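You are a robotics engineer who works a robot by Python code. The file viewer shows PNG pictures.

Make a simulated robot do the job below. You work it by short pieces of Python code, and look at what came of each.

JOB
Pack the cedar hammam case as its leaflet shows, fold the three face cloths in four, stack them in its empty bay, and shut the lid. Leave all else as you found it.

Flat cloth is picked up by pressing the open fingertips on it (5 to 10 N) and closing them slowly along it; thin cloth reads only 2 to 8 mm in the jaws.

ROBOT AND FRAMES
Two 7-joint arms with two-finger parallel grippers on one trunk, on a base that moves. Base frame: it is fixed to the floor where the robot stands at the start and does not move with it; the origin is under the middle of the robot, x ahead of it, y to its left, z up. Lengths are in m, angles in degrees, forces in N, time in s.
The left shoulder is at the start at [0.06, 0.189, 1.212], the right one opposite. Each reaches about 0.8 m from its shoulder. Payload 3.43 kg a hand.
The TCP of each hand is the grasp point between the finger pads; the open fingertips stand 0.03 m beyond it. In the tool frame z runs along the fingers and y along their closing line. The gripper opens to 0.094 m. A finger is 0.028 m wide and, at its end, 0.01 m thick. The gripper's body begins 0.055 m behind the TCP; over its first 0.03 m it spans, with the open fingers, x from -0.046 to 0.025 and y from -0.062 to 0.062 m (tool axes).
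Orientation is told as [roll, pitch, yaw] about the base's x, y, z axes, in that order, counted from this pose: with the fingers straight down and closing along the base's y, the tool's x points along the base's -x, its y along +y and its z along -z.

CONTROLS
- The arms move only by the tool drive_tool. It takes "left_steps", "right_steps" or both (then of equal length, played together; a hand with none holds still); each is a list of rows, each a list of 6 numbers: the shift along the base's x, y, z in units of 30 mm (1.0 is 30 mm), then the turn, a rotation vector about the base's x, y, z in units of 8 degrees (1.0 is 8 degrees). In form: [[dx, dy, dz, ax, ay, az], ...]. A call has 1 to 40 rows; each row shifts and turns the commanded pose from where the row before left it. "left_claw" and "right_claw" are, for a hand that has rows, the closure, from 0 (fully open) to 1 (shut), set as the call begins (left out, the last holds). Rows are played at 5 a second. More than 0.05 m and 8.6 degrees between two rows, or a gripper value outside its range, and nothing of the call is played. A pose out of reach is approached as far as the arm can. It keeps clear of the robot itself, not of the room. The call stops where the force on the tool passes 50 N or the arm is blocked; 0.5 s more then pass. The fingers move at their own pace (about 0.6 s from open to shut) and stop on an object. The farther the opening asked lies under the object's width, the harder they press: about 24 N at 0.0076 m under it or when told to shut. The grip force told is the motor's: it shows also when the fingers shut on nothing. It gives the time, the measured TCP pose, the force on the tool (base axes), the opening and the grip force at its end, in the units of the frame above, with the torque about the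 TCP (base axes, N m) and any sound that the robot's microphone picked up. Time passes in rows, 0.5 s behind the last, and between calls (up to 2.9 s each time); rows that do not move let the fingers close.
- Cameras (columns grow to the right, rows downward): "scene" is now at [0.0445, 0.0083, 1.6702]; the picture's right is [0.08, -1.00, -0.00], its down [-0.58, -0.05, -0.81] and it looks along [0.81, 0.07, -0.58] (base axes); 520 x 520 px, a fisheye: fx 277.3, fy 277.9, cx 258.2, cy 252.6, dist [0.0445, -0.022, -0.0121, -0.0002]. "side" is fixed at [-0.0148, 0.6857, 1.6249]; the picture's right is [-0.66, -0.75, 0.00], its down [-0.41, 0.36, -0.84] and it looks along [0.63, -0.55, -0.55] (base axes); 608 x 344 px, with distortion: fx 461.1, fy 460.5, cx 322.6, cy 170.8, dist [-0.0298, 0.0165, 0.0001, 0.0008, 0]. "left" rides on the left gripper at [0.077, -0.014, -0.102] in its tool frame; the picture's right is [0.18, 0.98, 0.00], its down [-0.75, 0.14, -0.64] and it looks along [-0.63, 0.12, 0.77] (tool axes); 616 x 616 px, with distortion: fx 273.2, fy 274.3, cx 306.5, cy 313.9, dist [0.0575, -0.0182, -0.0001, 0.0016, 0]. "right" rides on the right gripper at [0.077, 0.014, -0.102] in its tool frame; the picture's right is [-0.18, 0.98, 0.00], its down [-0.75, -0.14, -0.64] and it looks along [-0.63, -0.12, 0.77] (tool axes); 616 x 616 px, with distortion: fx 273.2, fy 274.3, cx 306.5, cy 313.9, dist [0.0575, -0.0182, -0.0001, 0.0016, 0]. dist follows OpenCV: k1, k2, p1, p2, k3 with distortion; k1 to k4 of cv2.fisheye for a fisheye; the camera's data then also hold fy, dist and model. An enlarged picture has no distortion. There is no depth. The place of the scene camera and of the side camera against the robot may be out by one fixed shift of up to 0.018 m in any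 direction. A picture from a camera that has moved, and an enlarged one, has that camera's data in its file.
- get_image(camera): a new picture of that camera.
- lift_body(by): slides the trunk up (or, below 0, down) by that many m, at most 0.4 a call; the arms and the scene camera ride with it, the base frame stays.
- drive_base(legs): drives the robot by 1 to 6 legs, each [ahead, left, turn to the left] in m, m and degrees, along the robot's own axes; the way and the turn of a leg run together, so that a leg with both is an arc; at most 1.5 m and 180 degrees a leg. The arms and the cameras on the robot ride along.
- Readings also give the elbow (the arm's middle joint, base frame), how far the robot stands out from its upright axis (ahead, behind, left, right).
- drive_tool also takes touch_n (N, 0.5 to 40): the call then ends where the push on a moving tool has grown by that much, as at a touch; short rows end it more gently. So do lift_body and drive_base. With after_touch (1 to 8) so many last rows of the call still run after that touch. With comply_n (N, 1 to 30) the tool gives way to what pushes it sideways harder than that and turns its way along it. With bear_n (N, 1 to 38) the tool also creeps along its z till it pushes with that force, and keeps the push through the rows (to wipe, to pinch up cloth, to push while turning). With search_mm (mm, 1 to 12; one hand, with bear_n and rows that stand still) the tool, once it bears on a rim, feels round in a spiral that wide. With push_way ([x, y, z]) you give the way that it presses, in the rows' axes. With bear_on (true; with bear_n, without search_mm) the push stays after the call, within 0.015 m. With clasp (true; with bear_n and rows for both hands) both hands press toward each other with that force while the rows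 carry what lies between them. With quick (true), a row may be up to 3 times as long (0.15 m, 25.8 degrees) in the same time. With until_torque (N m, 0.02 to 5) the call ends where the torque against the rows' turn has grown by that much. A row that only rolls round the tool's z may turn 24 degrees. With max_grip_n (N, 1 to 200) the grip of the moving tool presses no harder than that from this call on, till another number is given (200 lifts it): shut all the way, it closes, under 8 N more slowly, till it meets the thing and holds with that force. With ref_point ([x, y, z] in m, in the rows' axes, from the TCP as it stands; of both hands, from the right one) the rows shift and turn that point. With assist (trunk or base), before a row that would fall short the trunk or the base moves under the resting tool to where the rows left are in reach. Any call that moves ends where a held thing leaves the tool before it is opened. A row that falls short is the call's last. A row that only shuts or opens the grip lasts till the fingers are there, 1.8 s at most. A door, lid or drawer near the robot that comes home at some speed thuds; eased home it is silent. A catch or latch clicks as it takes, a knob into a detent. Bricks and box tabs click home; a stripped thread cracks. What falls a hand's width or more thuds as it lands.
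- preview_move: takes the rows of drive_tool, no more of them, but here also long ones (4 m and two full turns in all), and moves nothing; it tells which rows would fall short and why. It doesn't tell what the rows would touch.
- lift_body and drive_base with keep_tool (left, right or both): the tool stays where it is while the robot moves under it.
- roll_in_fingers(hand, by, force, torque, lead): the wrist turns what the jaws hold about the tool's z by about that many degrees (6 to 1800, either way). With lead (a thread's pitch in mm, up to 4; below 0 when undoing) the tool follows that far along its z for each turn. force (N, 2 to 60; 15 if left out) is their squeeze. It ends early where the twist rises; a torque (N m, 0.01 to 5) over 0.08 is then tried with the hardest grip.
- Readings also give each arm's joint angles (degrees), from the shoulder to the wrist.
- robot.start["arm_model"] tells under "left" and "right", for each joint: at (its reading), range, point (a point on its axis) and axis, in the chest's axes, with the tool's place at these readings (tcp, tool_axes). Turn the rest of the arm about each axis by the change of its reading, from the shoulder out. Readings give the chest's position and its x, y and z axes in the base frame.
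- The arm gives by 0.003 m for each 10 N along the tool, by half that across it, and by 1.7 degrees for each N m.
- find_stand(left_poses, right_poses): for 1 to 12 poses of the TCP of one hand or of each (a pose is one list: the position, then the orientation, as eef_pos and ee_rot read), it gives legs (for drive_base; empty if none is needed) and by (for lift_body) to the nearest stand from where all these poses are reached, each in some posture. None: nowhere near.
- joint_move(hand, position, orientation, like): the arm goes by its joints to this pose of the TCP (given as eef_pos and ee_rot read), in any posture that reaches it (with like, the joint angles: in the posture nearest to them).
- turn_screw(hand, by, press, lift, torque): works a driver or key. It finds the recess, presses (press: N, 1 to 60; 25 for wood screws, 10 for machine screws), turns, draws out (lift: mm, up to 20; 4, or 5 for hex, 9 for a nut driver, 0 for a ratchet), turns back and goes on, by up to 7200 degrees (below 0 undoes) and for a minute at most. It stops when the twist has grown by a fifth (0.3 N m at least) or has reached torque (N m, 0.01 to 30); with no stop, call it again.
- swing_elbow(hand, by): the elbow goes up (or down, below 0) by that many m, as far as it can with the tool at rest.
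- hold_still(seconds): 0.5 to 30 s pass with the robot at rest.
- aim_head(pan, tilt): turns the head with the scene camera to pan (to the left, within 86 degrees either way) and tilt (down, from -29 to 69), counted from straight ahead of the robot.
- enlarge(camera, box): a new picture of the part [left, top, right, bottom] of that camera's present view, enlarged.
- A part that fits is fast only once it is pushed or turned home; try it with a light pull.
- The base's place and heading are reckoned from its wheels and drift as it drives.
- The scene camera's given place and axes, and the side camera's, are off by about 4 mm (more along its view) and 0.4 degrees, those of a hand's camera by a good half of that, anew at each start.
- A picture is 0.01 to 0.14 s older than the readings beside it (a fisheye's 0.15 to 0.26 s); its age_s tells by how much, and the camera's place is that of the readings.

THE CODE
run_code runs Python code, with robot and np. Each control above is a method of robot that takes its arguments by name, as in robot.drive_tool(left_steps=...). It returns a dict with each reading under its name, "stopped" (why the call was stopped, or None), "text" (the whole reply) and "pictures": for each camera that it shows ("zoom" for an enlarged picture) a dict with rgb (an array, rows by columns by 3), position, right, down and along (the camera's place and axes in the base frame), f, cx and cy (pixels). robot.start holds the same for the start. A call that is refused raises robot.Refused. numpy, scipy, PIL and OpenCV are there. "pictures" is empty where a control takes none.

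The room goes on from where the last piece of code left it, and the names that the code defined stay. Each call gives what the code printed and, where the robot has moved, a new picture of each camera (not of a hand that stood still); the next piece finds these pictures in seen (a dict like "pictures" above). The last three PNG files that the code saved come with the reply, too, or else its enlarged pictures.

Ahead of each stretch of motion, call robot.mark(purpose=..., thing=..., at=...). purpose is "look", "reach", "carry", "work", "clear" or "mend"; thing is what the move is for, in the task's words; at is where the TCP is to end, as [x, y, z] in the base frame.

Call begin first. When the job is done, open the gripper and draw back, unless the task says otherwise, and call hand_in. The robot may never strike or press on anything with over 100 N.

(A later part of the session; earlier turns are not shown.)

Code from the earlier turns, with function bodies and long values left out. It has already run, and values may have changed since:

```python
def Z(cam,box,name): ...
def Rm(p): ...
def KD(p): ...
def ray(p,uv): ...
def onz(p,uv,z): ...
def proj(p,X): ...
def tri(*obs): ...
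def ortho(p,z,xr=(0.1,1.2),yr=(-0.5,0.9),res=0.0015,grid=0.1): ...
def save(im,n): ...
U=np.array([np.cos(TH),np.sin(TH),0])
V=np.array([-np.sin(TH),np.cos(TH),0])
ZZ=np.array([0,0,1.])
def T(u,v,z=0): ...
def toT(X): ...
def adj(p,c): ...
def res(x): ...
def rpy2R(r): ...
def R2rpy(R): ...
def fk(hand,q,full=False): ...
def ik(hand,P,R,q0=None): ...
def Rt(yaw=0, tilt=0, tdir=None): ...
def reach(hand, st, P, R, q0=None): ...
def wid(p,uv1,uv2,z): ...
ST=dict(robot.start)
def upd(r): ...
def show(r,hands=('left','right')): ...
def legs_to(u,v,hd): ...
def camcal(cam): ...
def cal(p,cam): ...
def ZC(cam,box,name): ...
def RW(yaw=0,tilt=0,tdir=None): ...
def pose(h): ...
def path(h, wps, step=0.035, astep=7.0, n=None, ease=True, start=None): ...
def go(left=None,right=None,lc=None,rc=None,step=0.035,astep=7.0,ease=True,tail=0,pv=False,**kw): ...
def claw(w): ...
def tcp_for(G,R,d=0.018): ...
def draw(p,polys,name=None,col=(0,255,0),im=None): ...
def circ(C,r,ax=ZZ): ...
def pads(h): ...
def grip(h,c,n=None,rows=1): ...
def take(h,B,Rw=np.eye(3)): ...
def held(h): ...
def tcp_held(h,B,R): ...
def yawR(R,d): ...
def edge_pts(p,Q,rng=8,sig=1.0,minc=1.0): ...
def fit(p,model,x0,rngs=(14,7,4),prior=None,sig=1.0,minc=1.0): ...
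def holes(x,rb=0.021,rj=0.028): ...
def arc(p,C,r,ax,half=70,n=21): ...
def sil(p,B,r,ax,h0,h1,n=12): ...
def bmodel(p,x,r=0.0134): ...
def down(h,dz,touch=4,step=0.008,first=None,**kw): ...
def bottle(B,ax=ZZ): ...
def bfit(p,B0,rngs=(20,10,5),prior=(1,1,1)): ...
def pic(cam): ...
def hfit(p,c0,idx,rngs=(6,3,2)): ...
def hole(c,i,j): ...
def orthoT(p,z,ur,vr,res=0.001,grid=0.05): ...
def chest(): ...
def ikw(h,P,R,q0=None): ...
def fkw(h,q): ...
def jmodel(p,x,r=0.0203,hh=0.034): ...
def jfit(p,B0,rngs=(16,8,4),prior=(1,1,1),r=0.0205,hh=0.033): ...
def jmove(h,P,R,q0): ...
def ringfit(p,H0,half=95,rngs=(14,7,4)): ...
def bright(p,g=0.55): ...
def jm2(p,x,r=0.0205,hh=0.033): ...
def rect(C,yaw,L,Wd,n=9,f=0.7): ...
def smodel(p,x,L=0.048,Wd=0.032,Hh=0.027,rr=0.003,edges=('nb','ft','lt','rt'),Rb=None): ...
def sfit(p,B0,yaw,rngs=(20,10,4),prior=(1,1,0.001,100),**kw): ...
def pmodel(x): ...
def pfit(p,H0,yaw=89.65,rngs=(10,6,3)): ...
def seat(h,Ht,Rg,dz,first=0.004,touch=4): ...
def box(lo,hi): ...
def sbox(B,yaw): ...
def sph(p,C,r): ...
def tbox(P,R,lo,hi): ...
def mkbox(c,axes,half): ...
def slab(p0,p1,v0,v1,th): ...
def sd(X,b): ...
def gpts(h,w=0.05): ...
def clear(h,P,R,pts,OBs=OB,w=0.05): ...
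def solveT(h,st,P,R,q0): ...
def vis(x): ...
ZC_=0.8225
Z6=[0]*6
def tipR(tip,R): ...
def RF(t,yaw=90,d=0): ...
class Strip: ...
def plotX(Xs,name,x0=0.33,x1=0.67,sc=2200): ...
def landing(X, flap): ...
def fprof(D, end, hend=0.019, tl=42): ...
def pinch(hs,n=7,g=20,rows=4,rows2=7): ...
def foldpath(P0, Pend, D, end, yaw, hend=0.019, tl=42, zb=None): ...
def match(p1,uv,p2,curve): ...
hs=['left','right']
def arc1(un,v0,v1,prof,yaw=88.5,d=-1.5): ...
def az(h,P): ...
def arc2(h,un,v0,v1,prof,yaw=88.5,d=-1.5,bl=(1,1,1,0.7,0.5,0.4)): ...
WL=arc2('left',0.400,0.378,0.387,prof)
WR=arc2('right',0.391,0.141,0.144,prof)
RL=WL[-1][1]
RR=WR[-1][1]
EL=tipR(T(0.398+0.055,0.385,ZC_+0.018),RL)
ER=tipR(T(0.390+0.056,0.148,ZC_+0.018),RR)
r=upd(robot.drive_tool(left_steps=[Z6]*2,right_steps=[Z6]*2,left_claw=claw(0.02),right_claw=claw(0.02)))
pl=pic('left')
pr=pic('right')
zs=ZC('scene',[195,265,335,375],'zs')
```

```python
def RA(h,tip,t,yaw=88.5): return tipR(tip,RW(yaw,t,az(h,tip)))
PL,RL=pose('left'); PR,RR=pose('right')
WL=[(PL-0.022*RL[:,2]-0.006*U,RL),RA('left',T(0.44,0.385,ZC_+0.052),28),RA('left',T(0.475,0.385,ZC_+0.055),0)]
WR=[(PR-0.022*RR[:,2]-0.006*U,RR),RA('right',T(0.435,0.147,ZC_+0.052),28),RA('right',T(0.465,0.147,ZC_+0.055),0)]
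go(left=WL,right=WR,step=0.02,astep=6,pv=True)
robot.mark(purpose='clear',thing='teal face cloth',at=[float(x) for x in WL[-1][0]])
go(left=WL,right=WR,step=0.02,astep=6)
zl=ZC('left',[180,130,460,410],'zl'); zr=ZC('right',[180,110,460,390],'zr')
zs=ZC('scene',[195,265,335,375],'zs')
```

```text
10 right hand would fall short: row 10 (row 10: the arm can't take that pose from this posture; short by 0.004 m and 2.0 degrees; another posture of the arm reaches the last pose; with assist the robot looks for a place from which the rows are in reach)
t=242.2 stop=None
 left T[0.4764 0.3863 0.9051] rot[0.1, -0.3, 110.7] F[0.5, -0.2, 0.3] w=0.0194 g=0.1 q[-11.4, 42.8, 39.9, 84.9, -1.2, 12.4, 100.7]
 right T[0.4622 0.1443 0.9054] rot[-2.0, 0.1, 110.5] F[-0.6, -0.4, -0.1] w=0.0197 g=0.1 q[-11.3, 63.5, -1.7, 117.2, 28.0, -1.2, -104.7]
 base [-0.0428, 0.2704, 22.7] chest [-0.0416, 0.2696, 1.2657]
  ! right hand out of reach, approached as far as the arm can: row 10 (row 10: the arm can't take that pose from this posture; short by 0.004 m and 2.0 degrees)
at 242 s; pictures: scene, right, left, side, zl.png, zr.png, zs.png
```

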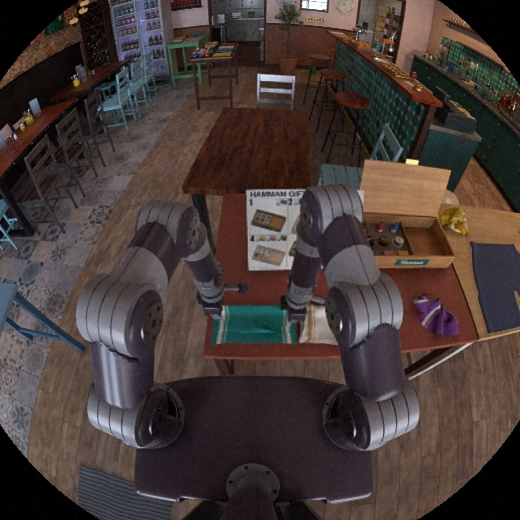

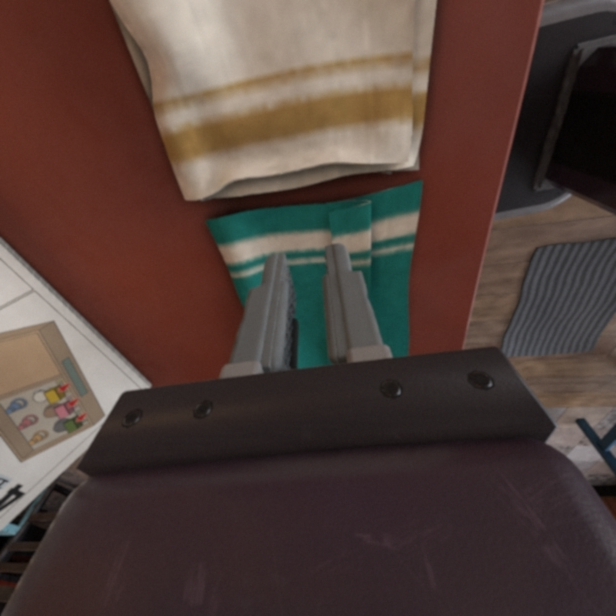

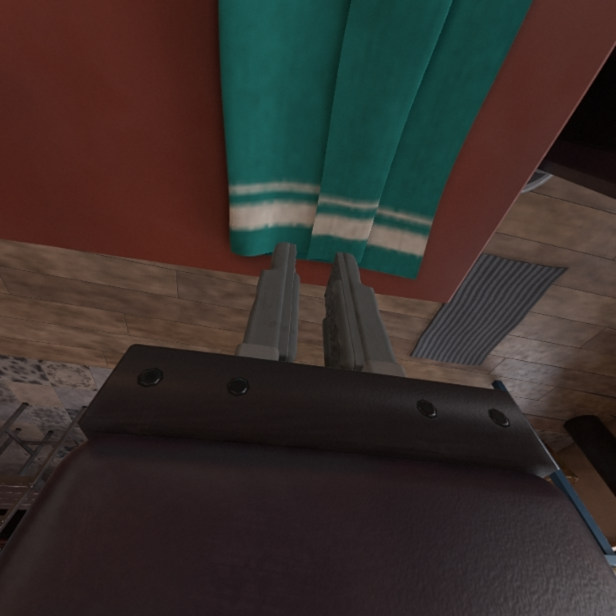

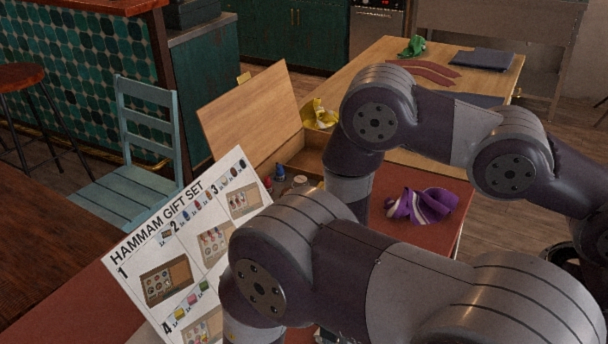

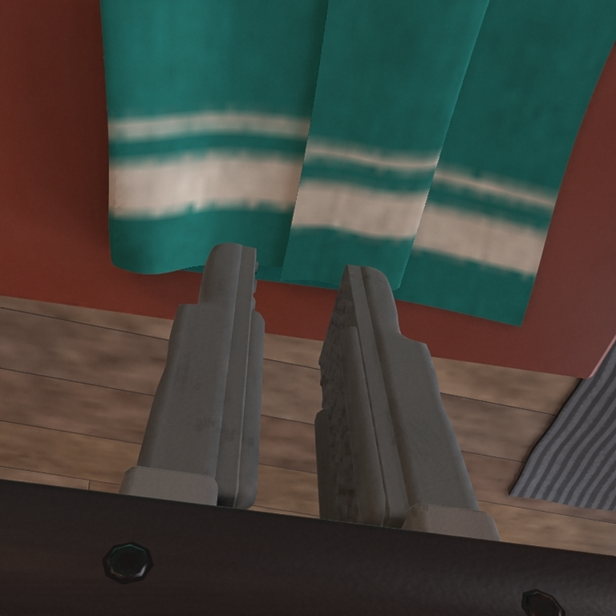

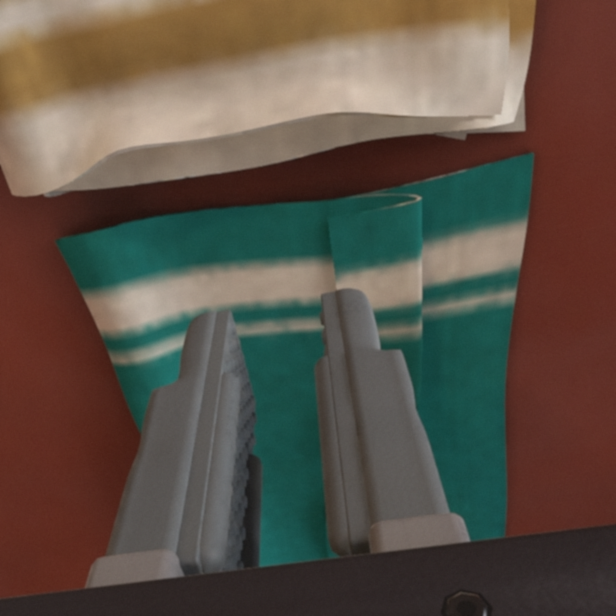

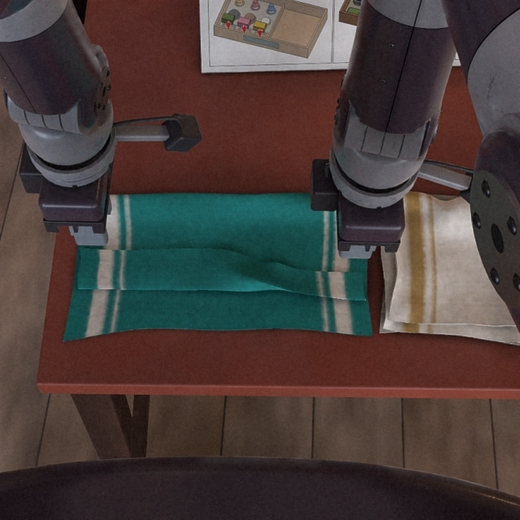

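```python
zh=0.828
for n,uv,z in [('hem edge side',(282,278),zh),('hem edge',(310,140),zh),('hem edge far',(328,2),zh),('hem fold side',(398,290),zh),('hem fold',(438,160),zh),('hem fold far',(490,2),zh),('NL',(522,324),ZC_),('near',(560,190),ZC_),('crease',(115,265),0.826),('crease',(108,130),0.826)]:
    print('L',n,toT(onz(zl,[uv],z)))
for n,uv,z in [('hem edge side',(330,215),zh),('hem edge',(335,288),zh),('hem fold side',(421,197),zh),('hem fold',(422,335),zh),('NR',(533,153),ZC_),('near',(515,310),ZC_),('crease',(57,241),0.826),('crease',(112,360),0.826)]:
    print('R',n,toT(onz(zr,[uv],z)))
save(orthoT(zs,0.827,(0.36,0.58),(0.05,0.48),0.0005),'o')
```

```text
L hem edge side [0.4751 0.4036 0.828 ]
L hem edge [0.4745 0.3599 0.828 ]
L hem edge far [0.4764 0.3274 0.828 ]
L hem fold side [0.4368 0.4016 0.828 ]
L hem fold [0.4376 0.3593 0.828 ]
L hem fold far [0.4374 0.3209 0.828 ]
L NL [0.3882 0.4103 0.8225]
L near [0.3967 0.3633 0.8225]
L crease [0.5289 0.409  0.826 ]
L crease [0.5305 0.3672 0.826 ]
R hem edge side [0.447  0.1304 0.828 ]
R hem edge [0.4491 0.1533 0.828 ]
R hem fold side [0.421  0.1305 0.828 ]
R hem fold [0.4235 0.1754 0.828 ]
R NR [0.3894 0.1267 0.8225]
R near [0.3927 0.1751 0.8225]
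R crease [0.53   0.1225 0.826 ]
R crease [0.5298 0.1661 0.826 ]
at 242 s; pictures: o.png
```

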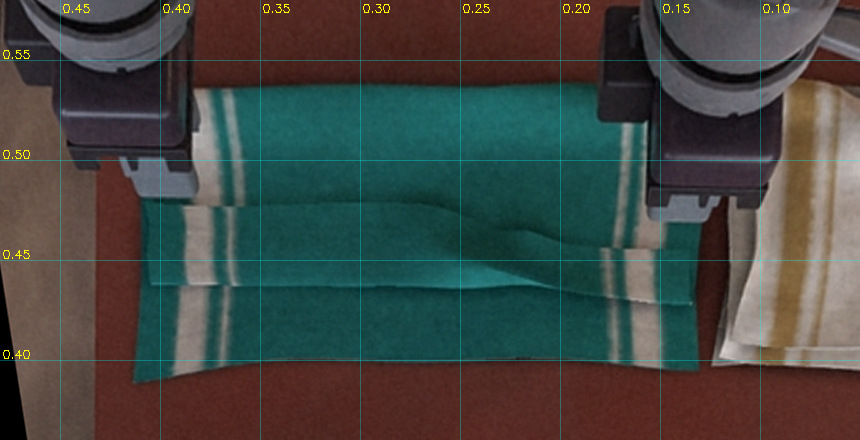

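```python
Rs=RW(90,1.5,180)
WL=[tipR(T(0.480,0.365,0.845),Rs),tipR(T(0.480,0.362,0.830),Rs)]
WR=[tipR(T(0.454,0.168,0.845),Rs),tipR(T(0.454,0.170,0.830),Rs)]
r=go(left=WL,right=WR,step=0.015,pv=True)
```

```text
5 every row is in reach
at 242 s; pictures: scene, side
```

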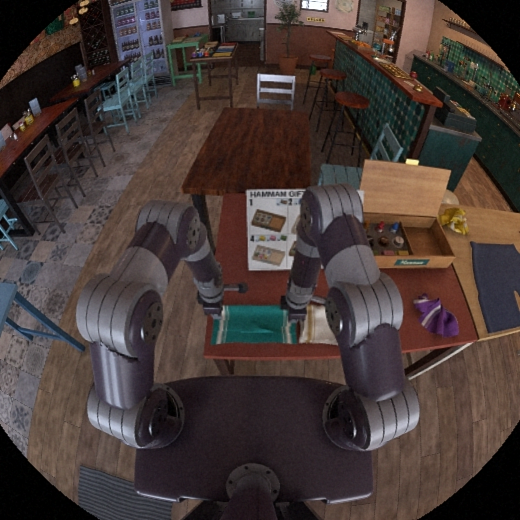

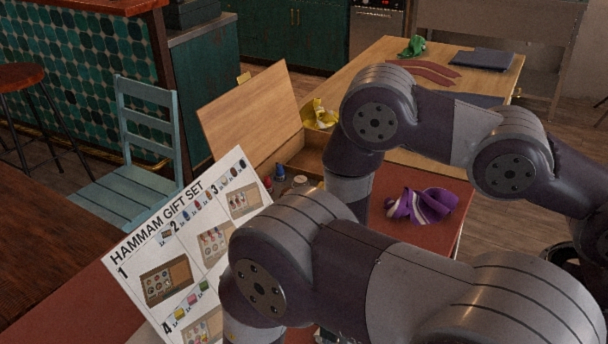

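```python
robot.mark(purpose='mend',thing='teal face cloth, roll the turned-back edge open',at=[float(x) for x in WL[-1][0]])
go(left=WL,right=WR,step=0.015,lc=claw(0.012),rc=claw(0.012))
r=upd(robot.drive_tool(left_steps=[Z6]*5,right_steps=[Z6]*5,bear_n=4)); show(r)
pl0=pic('left');pr0=pic('right')
r=upd(robot.drive_tool(left_steps=[Z6]*2,right_steps=[Z6]*2,left_claw=claw(0.04),right_claw=claw(0.04),bear_n=4)); show(r)
pl=pic('left');pr=pic('right')
def two(a,b,rows=(130,400),cols=(120,500),k=1.6):
    import cv2
    im=np.concatenate([x['rgb'][rows[0]:rows[1],cols[0]:cols[1]] for x in (a,b)],1); return cv2.resize(im,None,fx=k,fy=k,interpolation=cv2.INTER_CUBIC)
save(np.concatenate([two(pl0,pr0),two(pl,pr)],0),'h')
zs=ZC('scene',[195,265,335,375],'zs')
```

```text
t=243.8 stop=None
 left T[0.4803 0.3622 0.8598] rot[1.4, 0.0, 112.4] F[0.3, 0.3, 0.0] w=0.0116 g=0.0 q[-14.6, 53.0, 38.3, 76.7, 1.3, 13.3, 103.2]
 right T[0.4551 0.1698 0.86  ] rot[1.3, -0.3, 112.3] F[-0.1, 0.3, 0.3] w=0.0116 g=0.1 q[-15.0, 72.2, -2.4, 109.9, 23.9, 1.5, -98.7]
 base [-0.0428, 0.2704, 22.7] chest [-0.0416, 0.2697, 1.2657]
t=245.3 stop=None
 left T[0.48   0.362  0.8539] rot[1.4, 0.0, 112.4] F[0.5, 0.1, 1.3] w=0.0116 g=0.0 q[-14.6, 54.1, 38.2, 75.8, 1.4, 13.0, 103.1]
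 right T[0.4548 0.1703 0.8543] rot[1.3, -0.3, 112.3] F[-0.4, -0.5, 0.8] w=0.0116 g=0.2 q[-15.0, 71.5, 1.2, 107.2, 25.8, 1.4, -100.5]
 base [-0.0428, 0.2704, 22.7] chest [-0.0417, 0.2697, 1.2657]
  ! left_mean force: [0.39, 0.1, 0.25]
  ! right_mean force: [-0.34, 0.02, 0.0]
t=246.1 stop=None
 left T[0.4796 0.362  0.8537] rot[1.4, 0.0, 112.4] F[-0.6, -1.2, 3.0] w=0.0401 g=0.0 q[-14.6, 54.3, 38.2, 75.7, 1.4, 13.1, 103.1]
 right T[0.4545 0.1697 0.8537] rot[1.3, -0.3, 112.3] F[0.1, 1.3, 4.0] w=0.0394 g=0.1 q[-14.9, 71.8, 0.8, 107.2, 25.4, 1.5, -100.2]
 base [-0.0428, 0.2704, 22.7] chest [-0.0422, 0.2693, 1.2658]
  ! left_mean force: [-0.86, -0.73, 4.68]
  ! right_mean force: [0.04, 0.86, 2.49]
at 246 s; pictures: scene, right, left, side, h.png, zs.png
```

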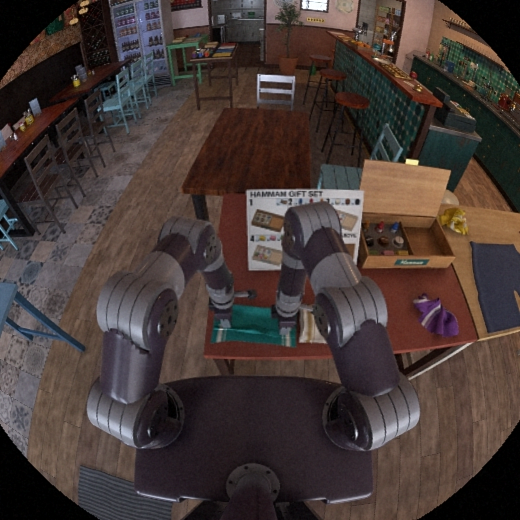

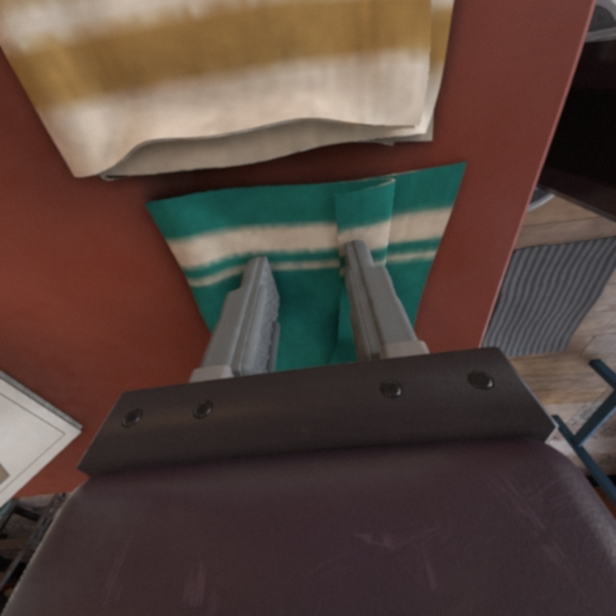

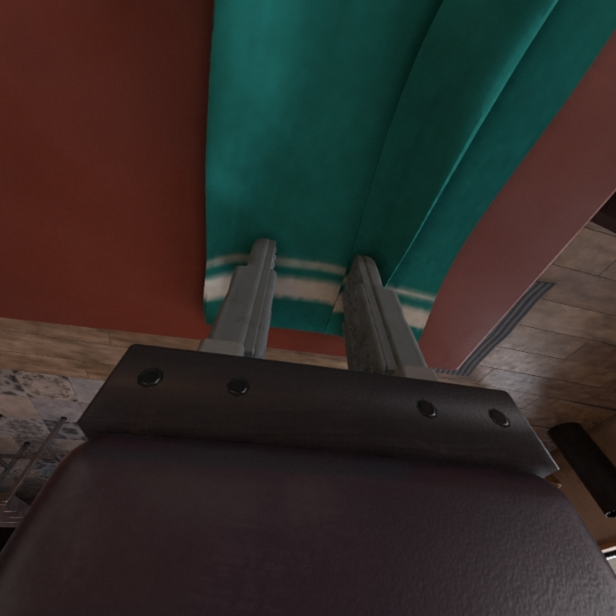

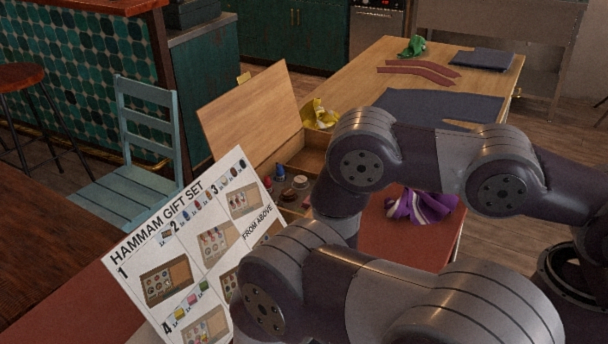

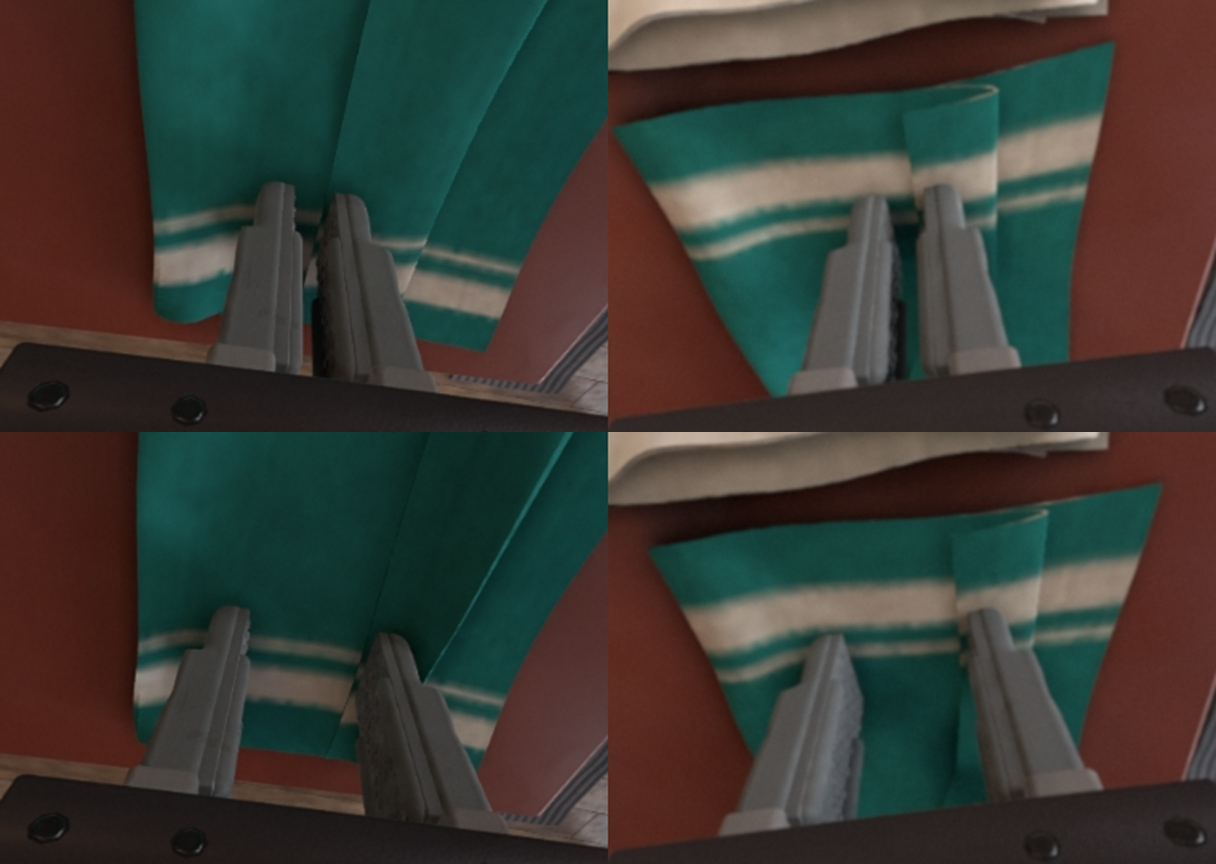

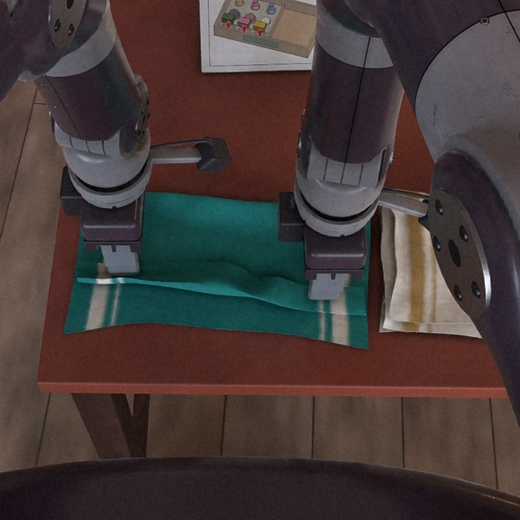

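```python
PL,RL=pose('left'); PR,RR=pose('right')
tl=PL+0.03*RL[:,2]; tr=PR+0.03*RR[:,2]
go(left=[tipR(tl+0.0002*ZZ,RW(90,1.2,180))],right=[tipR(tr+0.0005*ZZ,RW(90,2.8,180))],ease=False,tail=1,bear_n=4)
pl0=pic('left');pr0=pic('right')
r=upd(robot.drive_tool(left_steps=[Z6]*2,right_steps=[Z6]*2,left_claw=claw(0.066),right_claw=claw(0.066),bear_n=4)); show(r)
pl=pic('left');pr=pic('right')
save(np.concatenate([two(pl0,pr0),two(pl,pr)],0),'h')
zs=ZC('scene',[195,265,335,375],'zs')
```

```text
t=246.8 stop=None
 left T[0.4795 0.362  0.8538] rot[1.5, 0.0, 111.8] F[-0.1, -0.1, 2.8] w=0.0405 g=0.1 q[-14.6, 54.2, 38.2, 75.7, 1.4, 13.2, 102.6]
 right T[0.4551 0.1697 0.8539] rot[2.4, -0.2, 112.2] F[-0.3, -0.8, 5.6] w=0.0394 g=0.0 q[-14.8, 74.9, -5.1, 109.5, 15.1, 3.0, -89.9]
 base [-0.0428, 0.2704, 22.7] chest [-0.042, 0.2693, 1.2657]
t=247.9 stop=None
 left T[0.4801 0.3618 0.8538] rot[1.3, 0.0, 111.8] F[-0.8, -0.2, 5.3] w=0.0660 g=0.0 q[-14.6, 54.3, 38.2, 75.7, 1.3, 13.0, 102.6]
 right T[0.4545 0.1701 0.8544] rot[2.6, -0.1, 112.1] F[-0.5, -0.5, 3.1] w=0.0656 g=0.0 q[-14.9, 75.0, -5.4, 109.6, 13.6, 3.4, -88.3]
 base [-0.0428, 0.2704, 22.7] chest [-0.0424, 0.269, 1.2657]
  ! left_mean force: [-0.62, -0.52, 3.57]
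  ! right_mean force: [-1.15, -0.61, 4.19]
at 248 s; pictures: scene, right, left, side, h.png, zs.png
```

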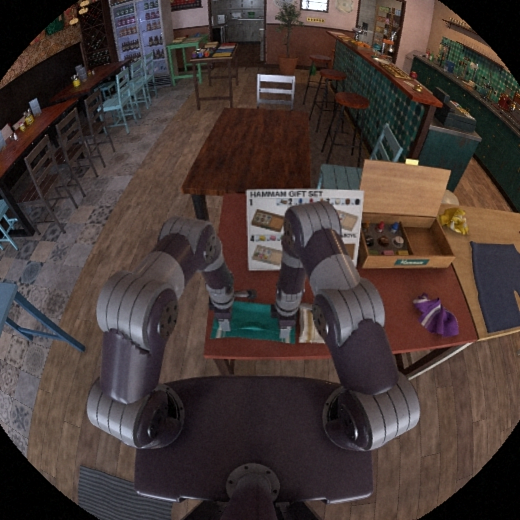

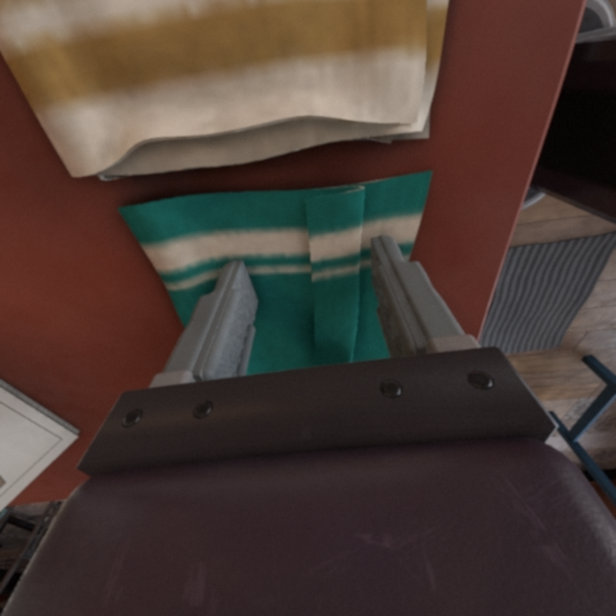

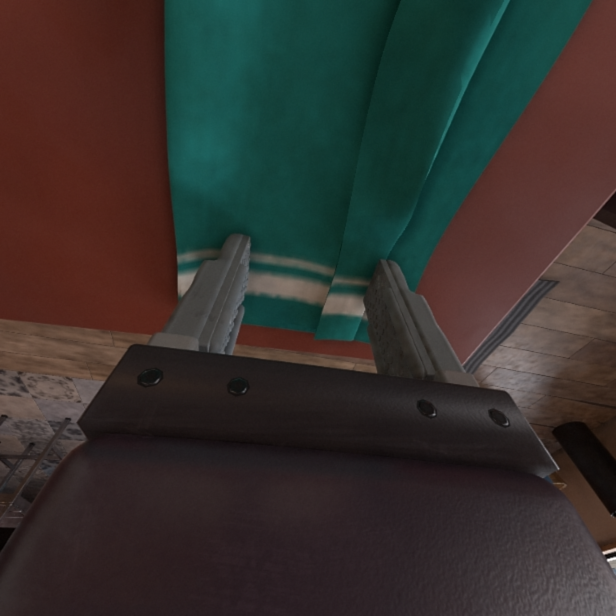

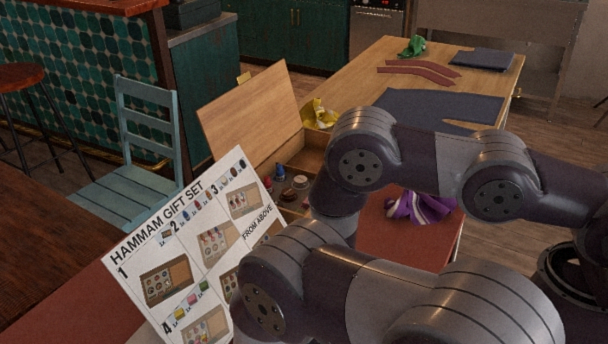

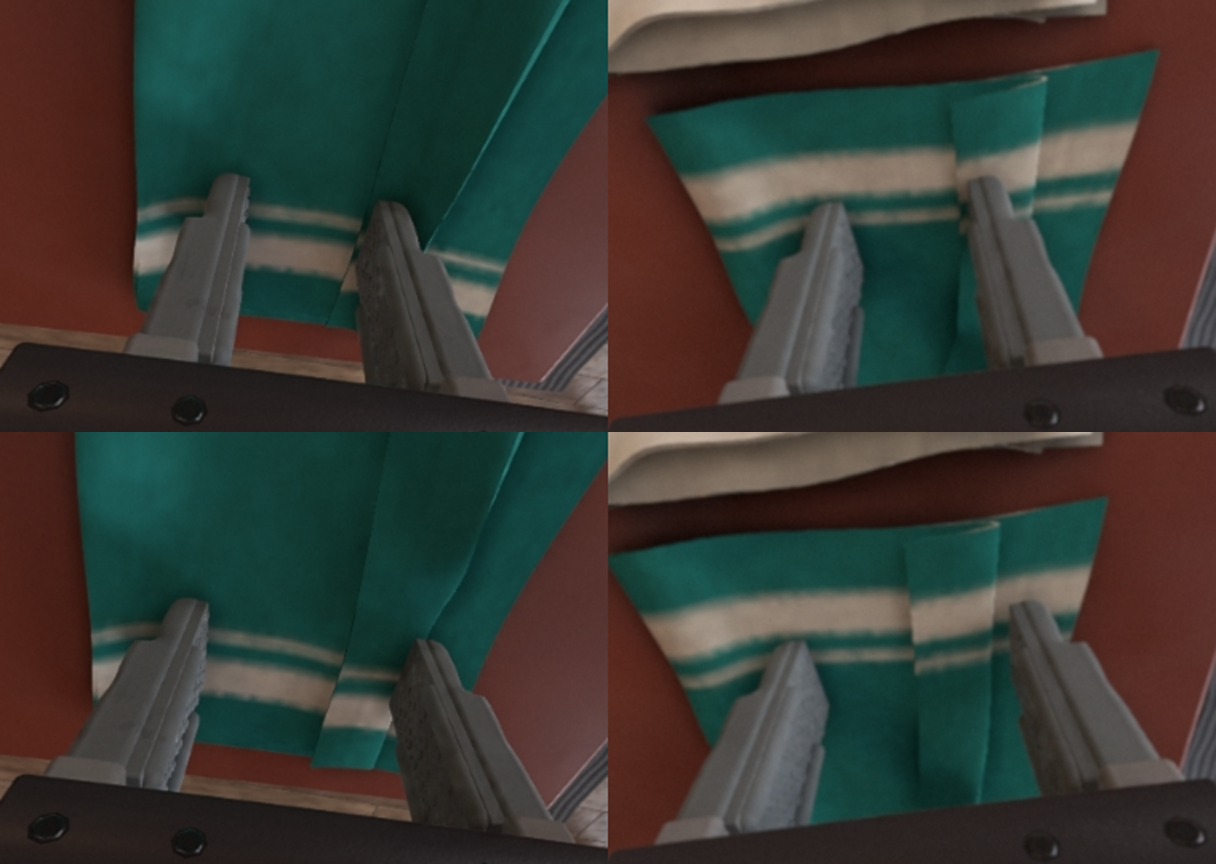

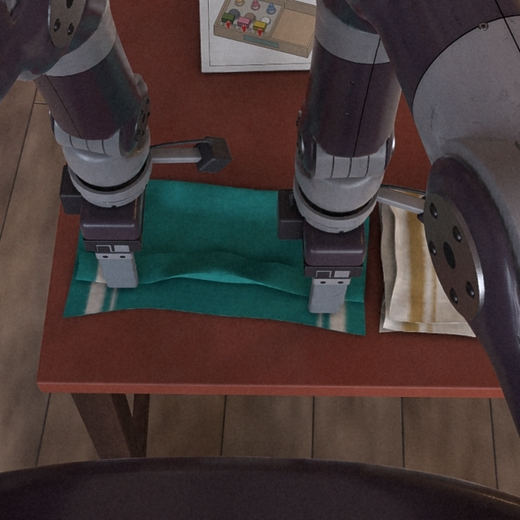

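```python
zl=ZC('left',[160,130,460,430],'zl'); zr=ZC('right',[160,110,460,410],'zr')
save(orthoT(zs,0.826,(0.36,0.58),(0.05,0.48),0.0005),'o')
for h in ['left','right']: print(h,ST[h+'_force'],ST[h+'_torque'],np.dot(ST[h+'_torque'],V))
```

```text
left [-0.8, -0.2, 5.3] [0.08, -0.1, 0.01] -0.12281432142647684
right [-0.5, -0.5, 3.1] [0.08, -0.17, -0.01] -0.18762526236317648
at 248 s; pictures: zl.png, zr.png, o.png
```

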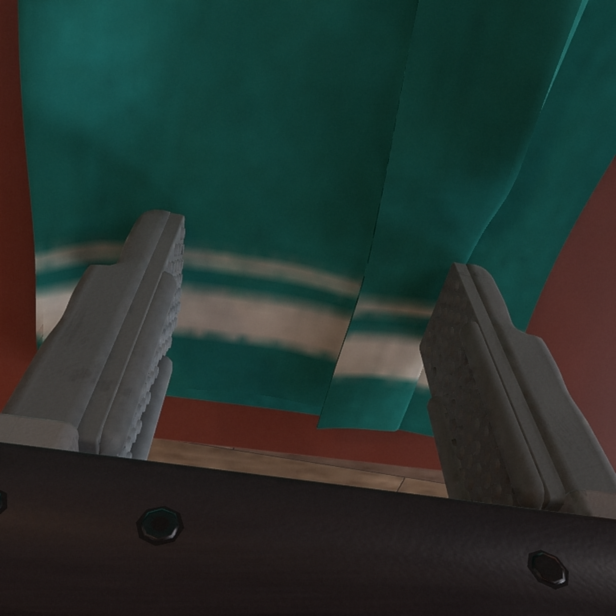

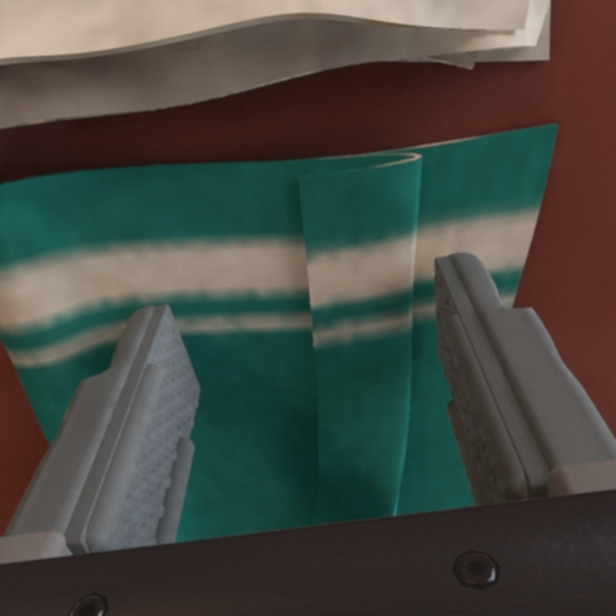

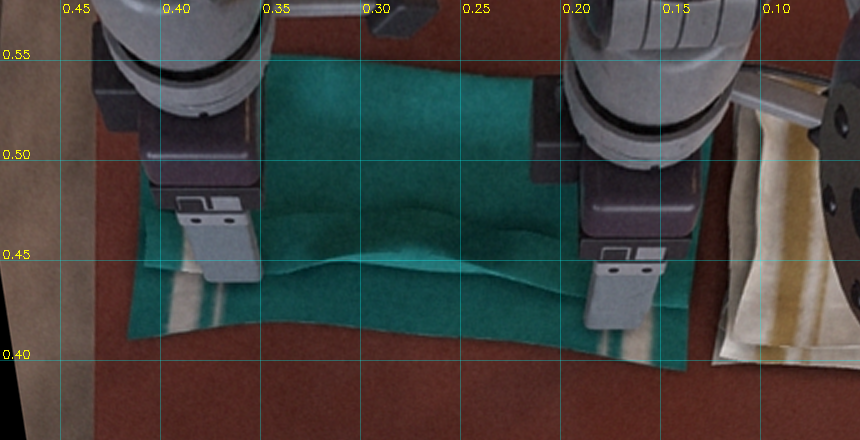

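```python
hl=toT(onz(zl,[(360,300)],0.826)); hr=toT(onz(zr,[(314,340)],0.826)); print(hl,toT(onz(zl,[(400,430)],0.826)),toT(onz(zl,[(319,428)],0.826)),hr,toT(onz(zr,[(411,330)],0.826)))
w0=0.030
ul=hl[0]-0.0055+0.005+w0/2; ur=hr[0]-0.0055+0.005+w0/2
RsL=RW(90,0.8,180); RsR=RW(90,1.3,180)
PL,RL=pose('left'); PR,RR=pose('right')
robot.mark(purpose='mend',thing='teal face cloth, roll the turned-back edge open',at=[float(x) for x in T(ul,0.362,0.853)])
go(left=[(PL+0.016*ZZ,RsL)],right=[(PR+0.016*ZZ,RsR)],step=0.02,ease=False)
t0={h:np.dot(ST[h+'_torque'],V) for h in hs}; print(t0)
go(left=[tipR(T(ul,0.362,0.842),RsL),tipR(T(ul,0.362,0.826),RsL)],right=[tipR(T(ur,0.170,0.842),RsR),tipR(T(ur,0.170,0.826),RsR)],lc=claw(w0),rc=claw(w0),step=0.01)
r=upd(robot.drive_tool(left_steps=[Z6]*5,right_steps=[Z6]*5,bear_n=11)); show(r)
for h in hs: print(h,ST[h+'_force'],np.dot(ST[h+'_torque'],V)-t0[h])
pl0=pic('left');pr0=pic('right')
save(two(pl0,pr0),'h')
```

```text
[0.466  0.3617 0.826 ] [0.4413 0.4069 0.826 ] [0.467  0.4103 0.826 ] [0.4506 0.1731 0.826 ] [0.4246 0.1756 0.826 ]
t=248.7 stop=None
 left T[0.4799 0.362  0.8683] rot[0.7, 0.0, 112.4] F[-0.6, -0.5, 0.1] w=0.0663 g=0.0 q[-14.7, 51.0, 38.7, 78.3, 0.7, 12.6, 103.8]
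 right T[0.4555 0.1702 0.8691] rot[1.6, -0.1, 112.1] F[-0.3, -0.1, 0.1] w=0.0656 g=0.0 q[-15.0, 72.2, -5.3, 112.2, 12.7, 2.3, -87.3]
 base [-0.0428, 0.2704, 22.7] chest [-0.0416, 0.2696, 1.2655]
{'left': np.float64(-0.10051850186209228), 'right': np.float64(-0.05385034497686908)}
t=250.0 stop=None
 left T[0.4813 0.3622 0.8563] rot[1.1, 0.0, 112.4] F[0.2, -0.1, 0.4] w=0.0360 g=0.1 q[-14.6, 53.6, 38.3, 76.2, 1.0, 12.8, 103.4]
 right T[0.4655 0.17   0.8559] rot[1.3, 0.2, 112.5] F[-0.4, -0.3, 0.0] w=0.0360 g=0.2 q[-14.8, 75.4, -6.6, 109.2, 2.3, 3.2, -77.4]
 base [-0.0428, 0.2704, 22.7] chest [-0.0415, 0.2696, 1.2656]
t=251.3 stop=None
 left T[0.4812 0.3621 0.8535] rot[1.1, -0.1, 112.4] F[-1.3, -0.2, 11.3] w=0.0292 g=0.1 q[-14.6, 54.6, 38.0, 75.3, 0.9, 13.1, 103.5]
 right T[0.4657 0.1702 0.8531] rot[1.2, 0.2, 112.5] F[-0.4, -1.2, 13.5] w=0.0299 g=0.0 q[-14.8, 76.1, -6.6, 108.2, 1.9, 3.6, -77.1]
 base [-0.0428, 0.2704, 22.7] chest [-0.0438, 0.2686, 1.2657]
  ! left_mean force: [-0.72, -0.22, 8.93]
  ! right_mean force: [-0.52, -0.42, 9.11]
left [-1.3, -0.2, 11.3] 0.09428894859273008
right [-0.4, -1.2, 13.5] 0.17326088617988472
at 251 s; pictures: scene, right, left, side, h.png
```

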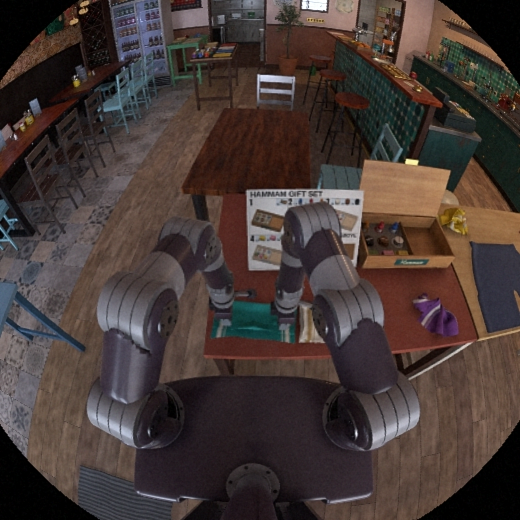

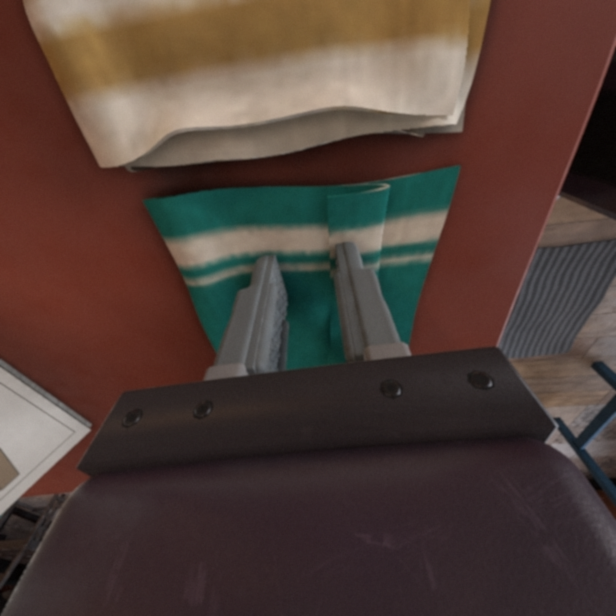

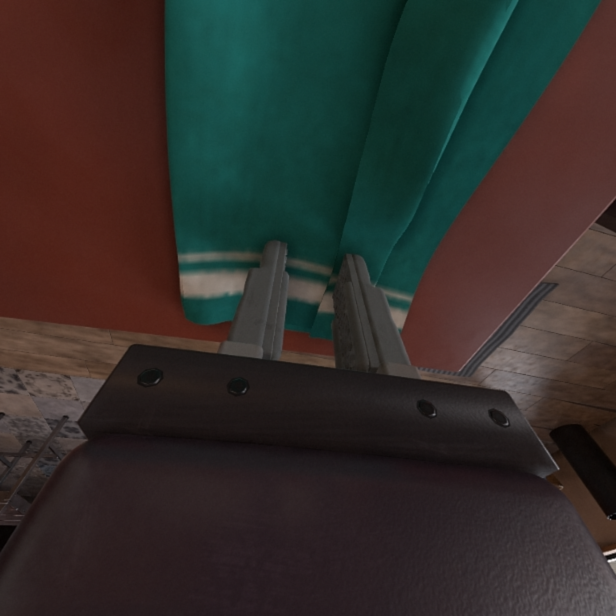

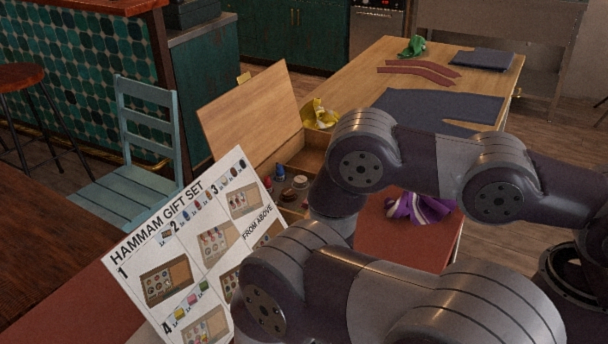

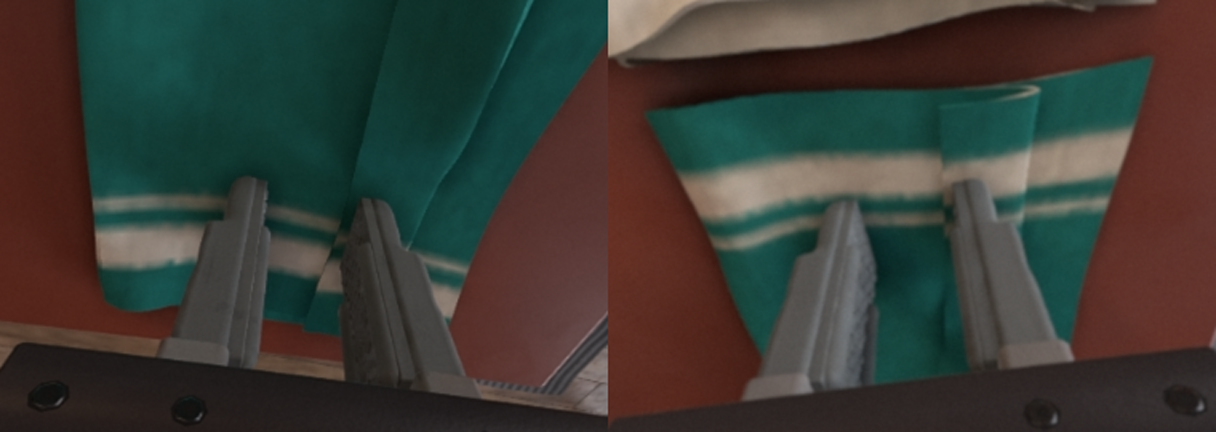

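```python
r=upd(robot.drive_tool(left_steps=[Z6]*2,right_steps=[Z6]*2,left_claw=claw(0.058),right_claw=claw(0.058),bear_n=11,max_grip_n=20)); show(r)
for h in hs: print(h,ST[h+'_force'],np.dot(ST[h+'_torque'],V)-t0[h])
pl=pic('left');pr=pic('right')
save(np.concatenate([two(pl0,pr0),two(pl,pr)],0),'h')
zs=ZC('scene',[195,265,335,375],'zs')
```

```text
t=252.2 stop=None
 left T[0.4806 0.3619 0.8534] rot[0.6, -0.1, 112.3] F[-3.0, -1.0, 11.6] w=0.0575 g=0.0 q[-14.7, 54.3, 38.4, 75.6, 0.5, 12.2, 104.0]
 right T[0.4665 0.1698 0.8532] rot[1.1, 0.2, 112.6] F[1.2, -1.4, 12.5] w=0.0564 g=0.0 q[-14.7, 76.0, -6.6, 108.1, 1.8, 3.5, -77.1]
 base [-0.0428, 0.2704, 22.7] chest [-0.0437, 0.2686, 1.2657]
  ! left_mean force: [-3.06, -1.53, 11.46]
  ! right_mean force: [0.75, 0.31, 10.78]
left [-3.0, -1.0, 11.6] -0.23599530936013025
right [1.2, -1.4, 12.5] -0.008884078203376486
at 252 s; pictures: scene, right, left, side, h.png, zs.png
```

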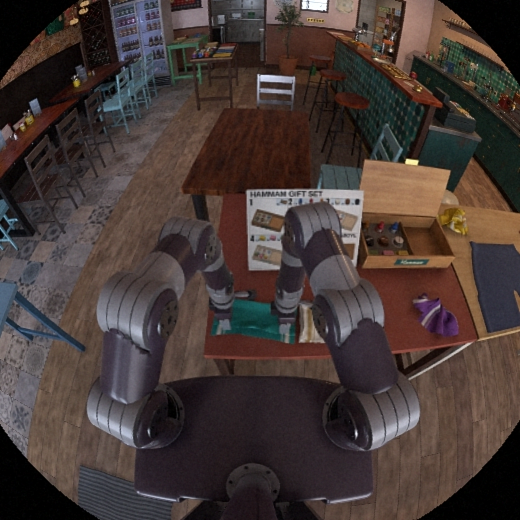

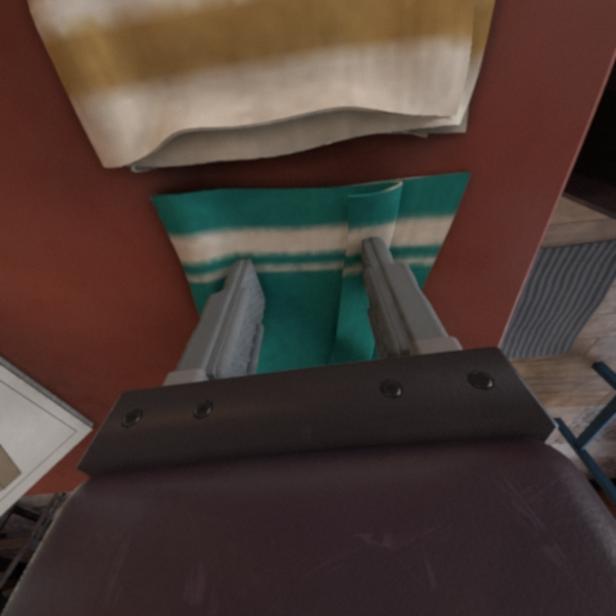

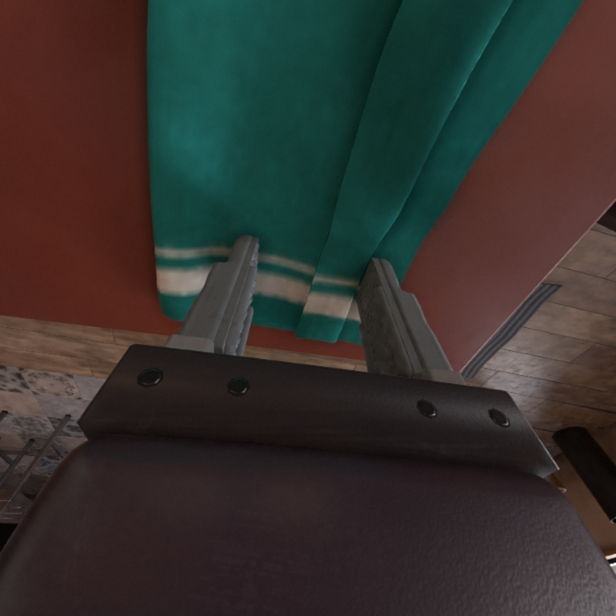

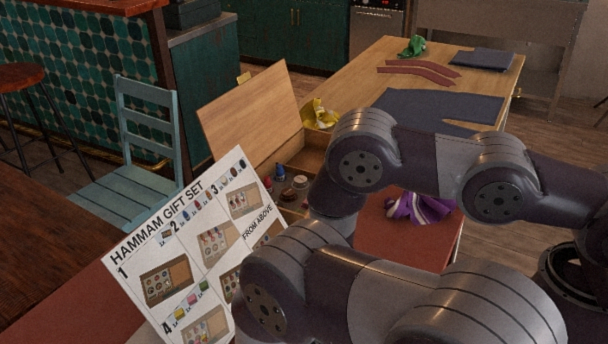

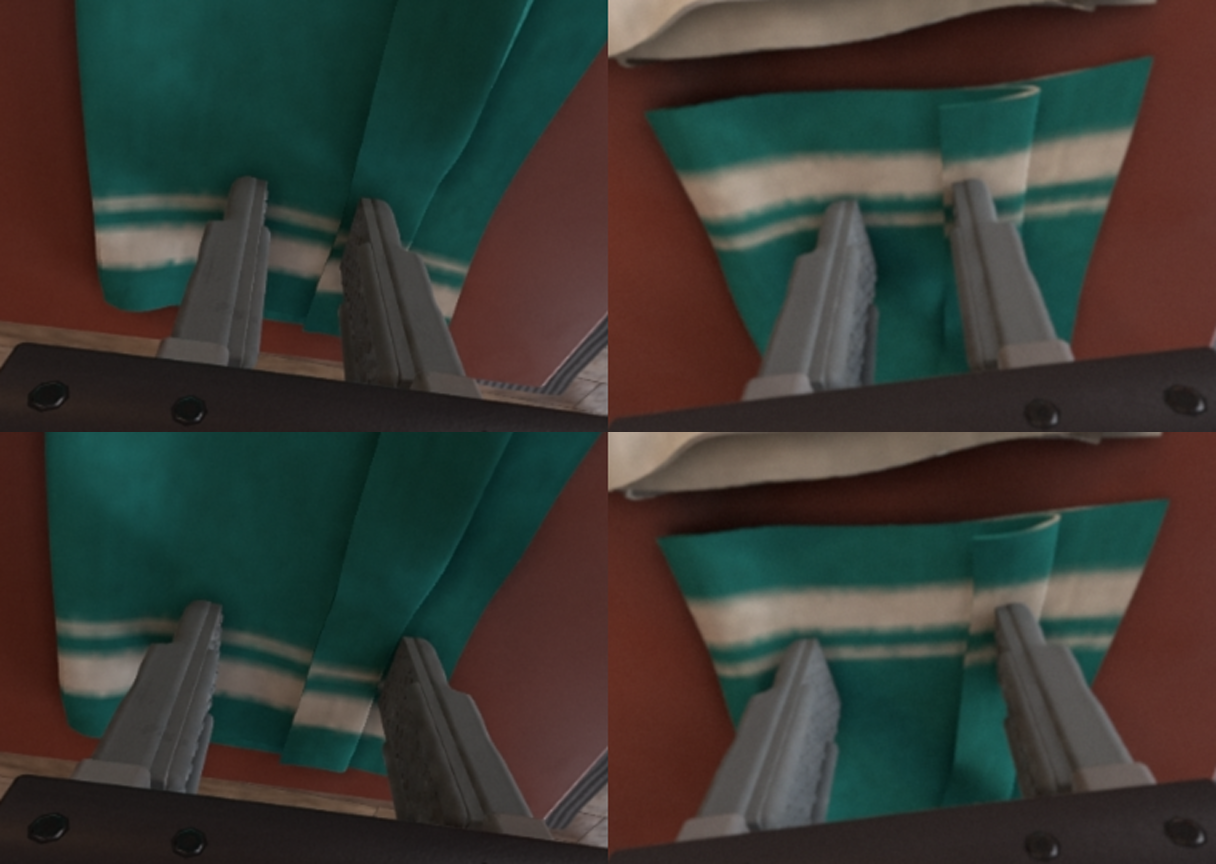

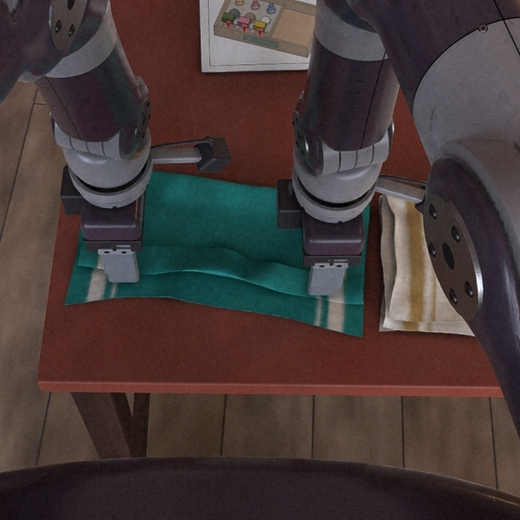

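```python
zl=ZC('left',[160,130,460,430],'zl'); zr=ZC('right',[160,110,460,410],'zr')
pr=pic('right'); pl=pic('left')
print('edge R',toT(onz(pr,[(600,30)],0.820)),toT(onz(pr,[(545,230)],0.820)),toT(onz(pr,[(505,335)],0.820)))
print('edge L',toT(onz(pl,[(612,205)],0.820)),toT(onz(pl,[(465,362)],0.820)))
print('hem L',toT(onz(pl,[(317,272)],0.826)),toT(onz(pl,[(298,333)],0.826)),toT(onz(pl,[(342,180)],0.826)),'hem R',toT(onz(pr,[(343,275)],0.826)),toT(onz(pr,[(348,198)],0.826)))
save(orthoT(zs,0.824,(0.33,0.60),(0.05,0.48),0.0005),'o')
```

```text
edge R [0.3511 0.097  0.82  ] [0.3432 0.1709 0.82  ] [0.3419 0.2466 0.82  ]
edge L [0.3498 0.3031 0.82  ] [0.3535 0.4171 0.82  ]
hem L [0.477  0.3594 0.826 ] [0.4793 0.406  0.826 ] [0.4763 0.3133 0.826 ] hem R [0.4464 0.1735 0.826 ] [0.4406 0.1336 0.826 ]
at 252 s; pictures: zl.png, zr.png, o.png
```

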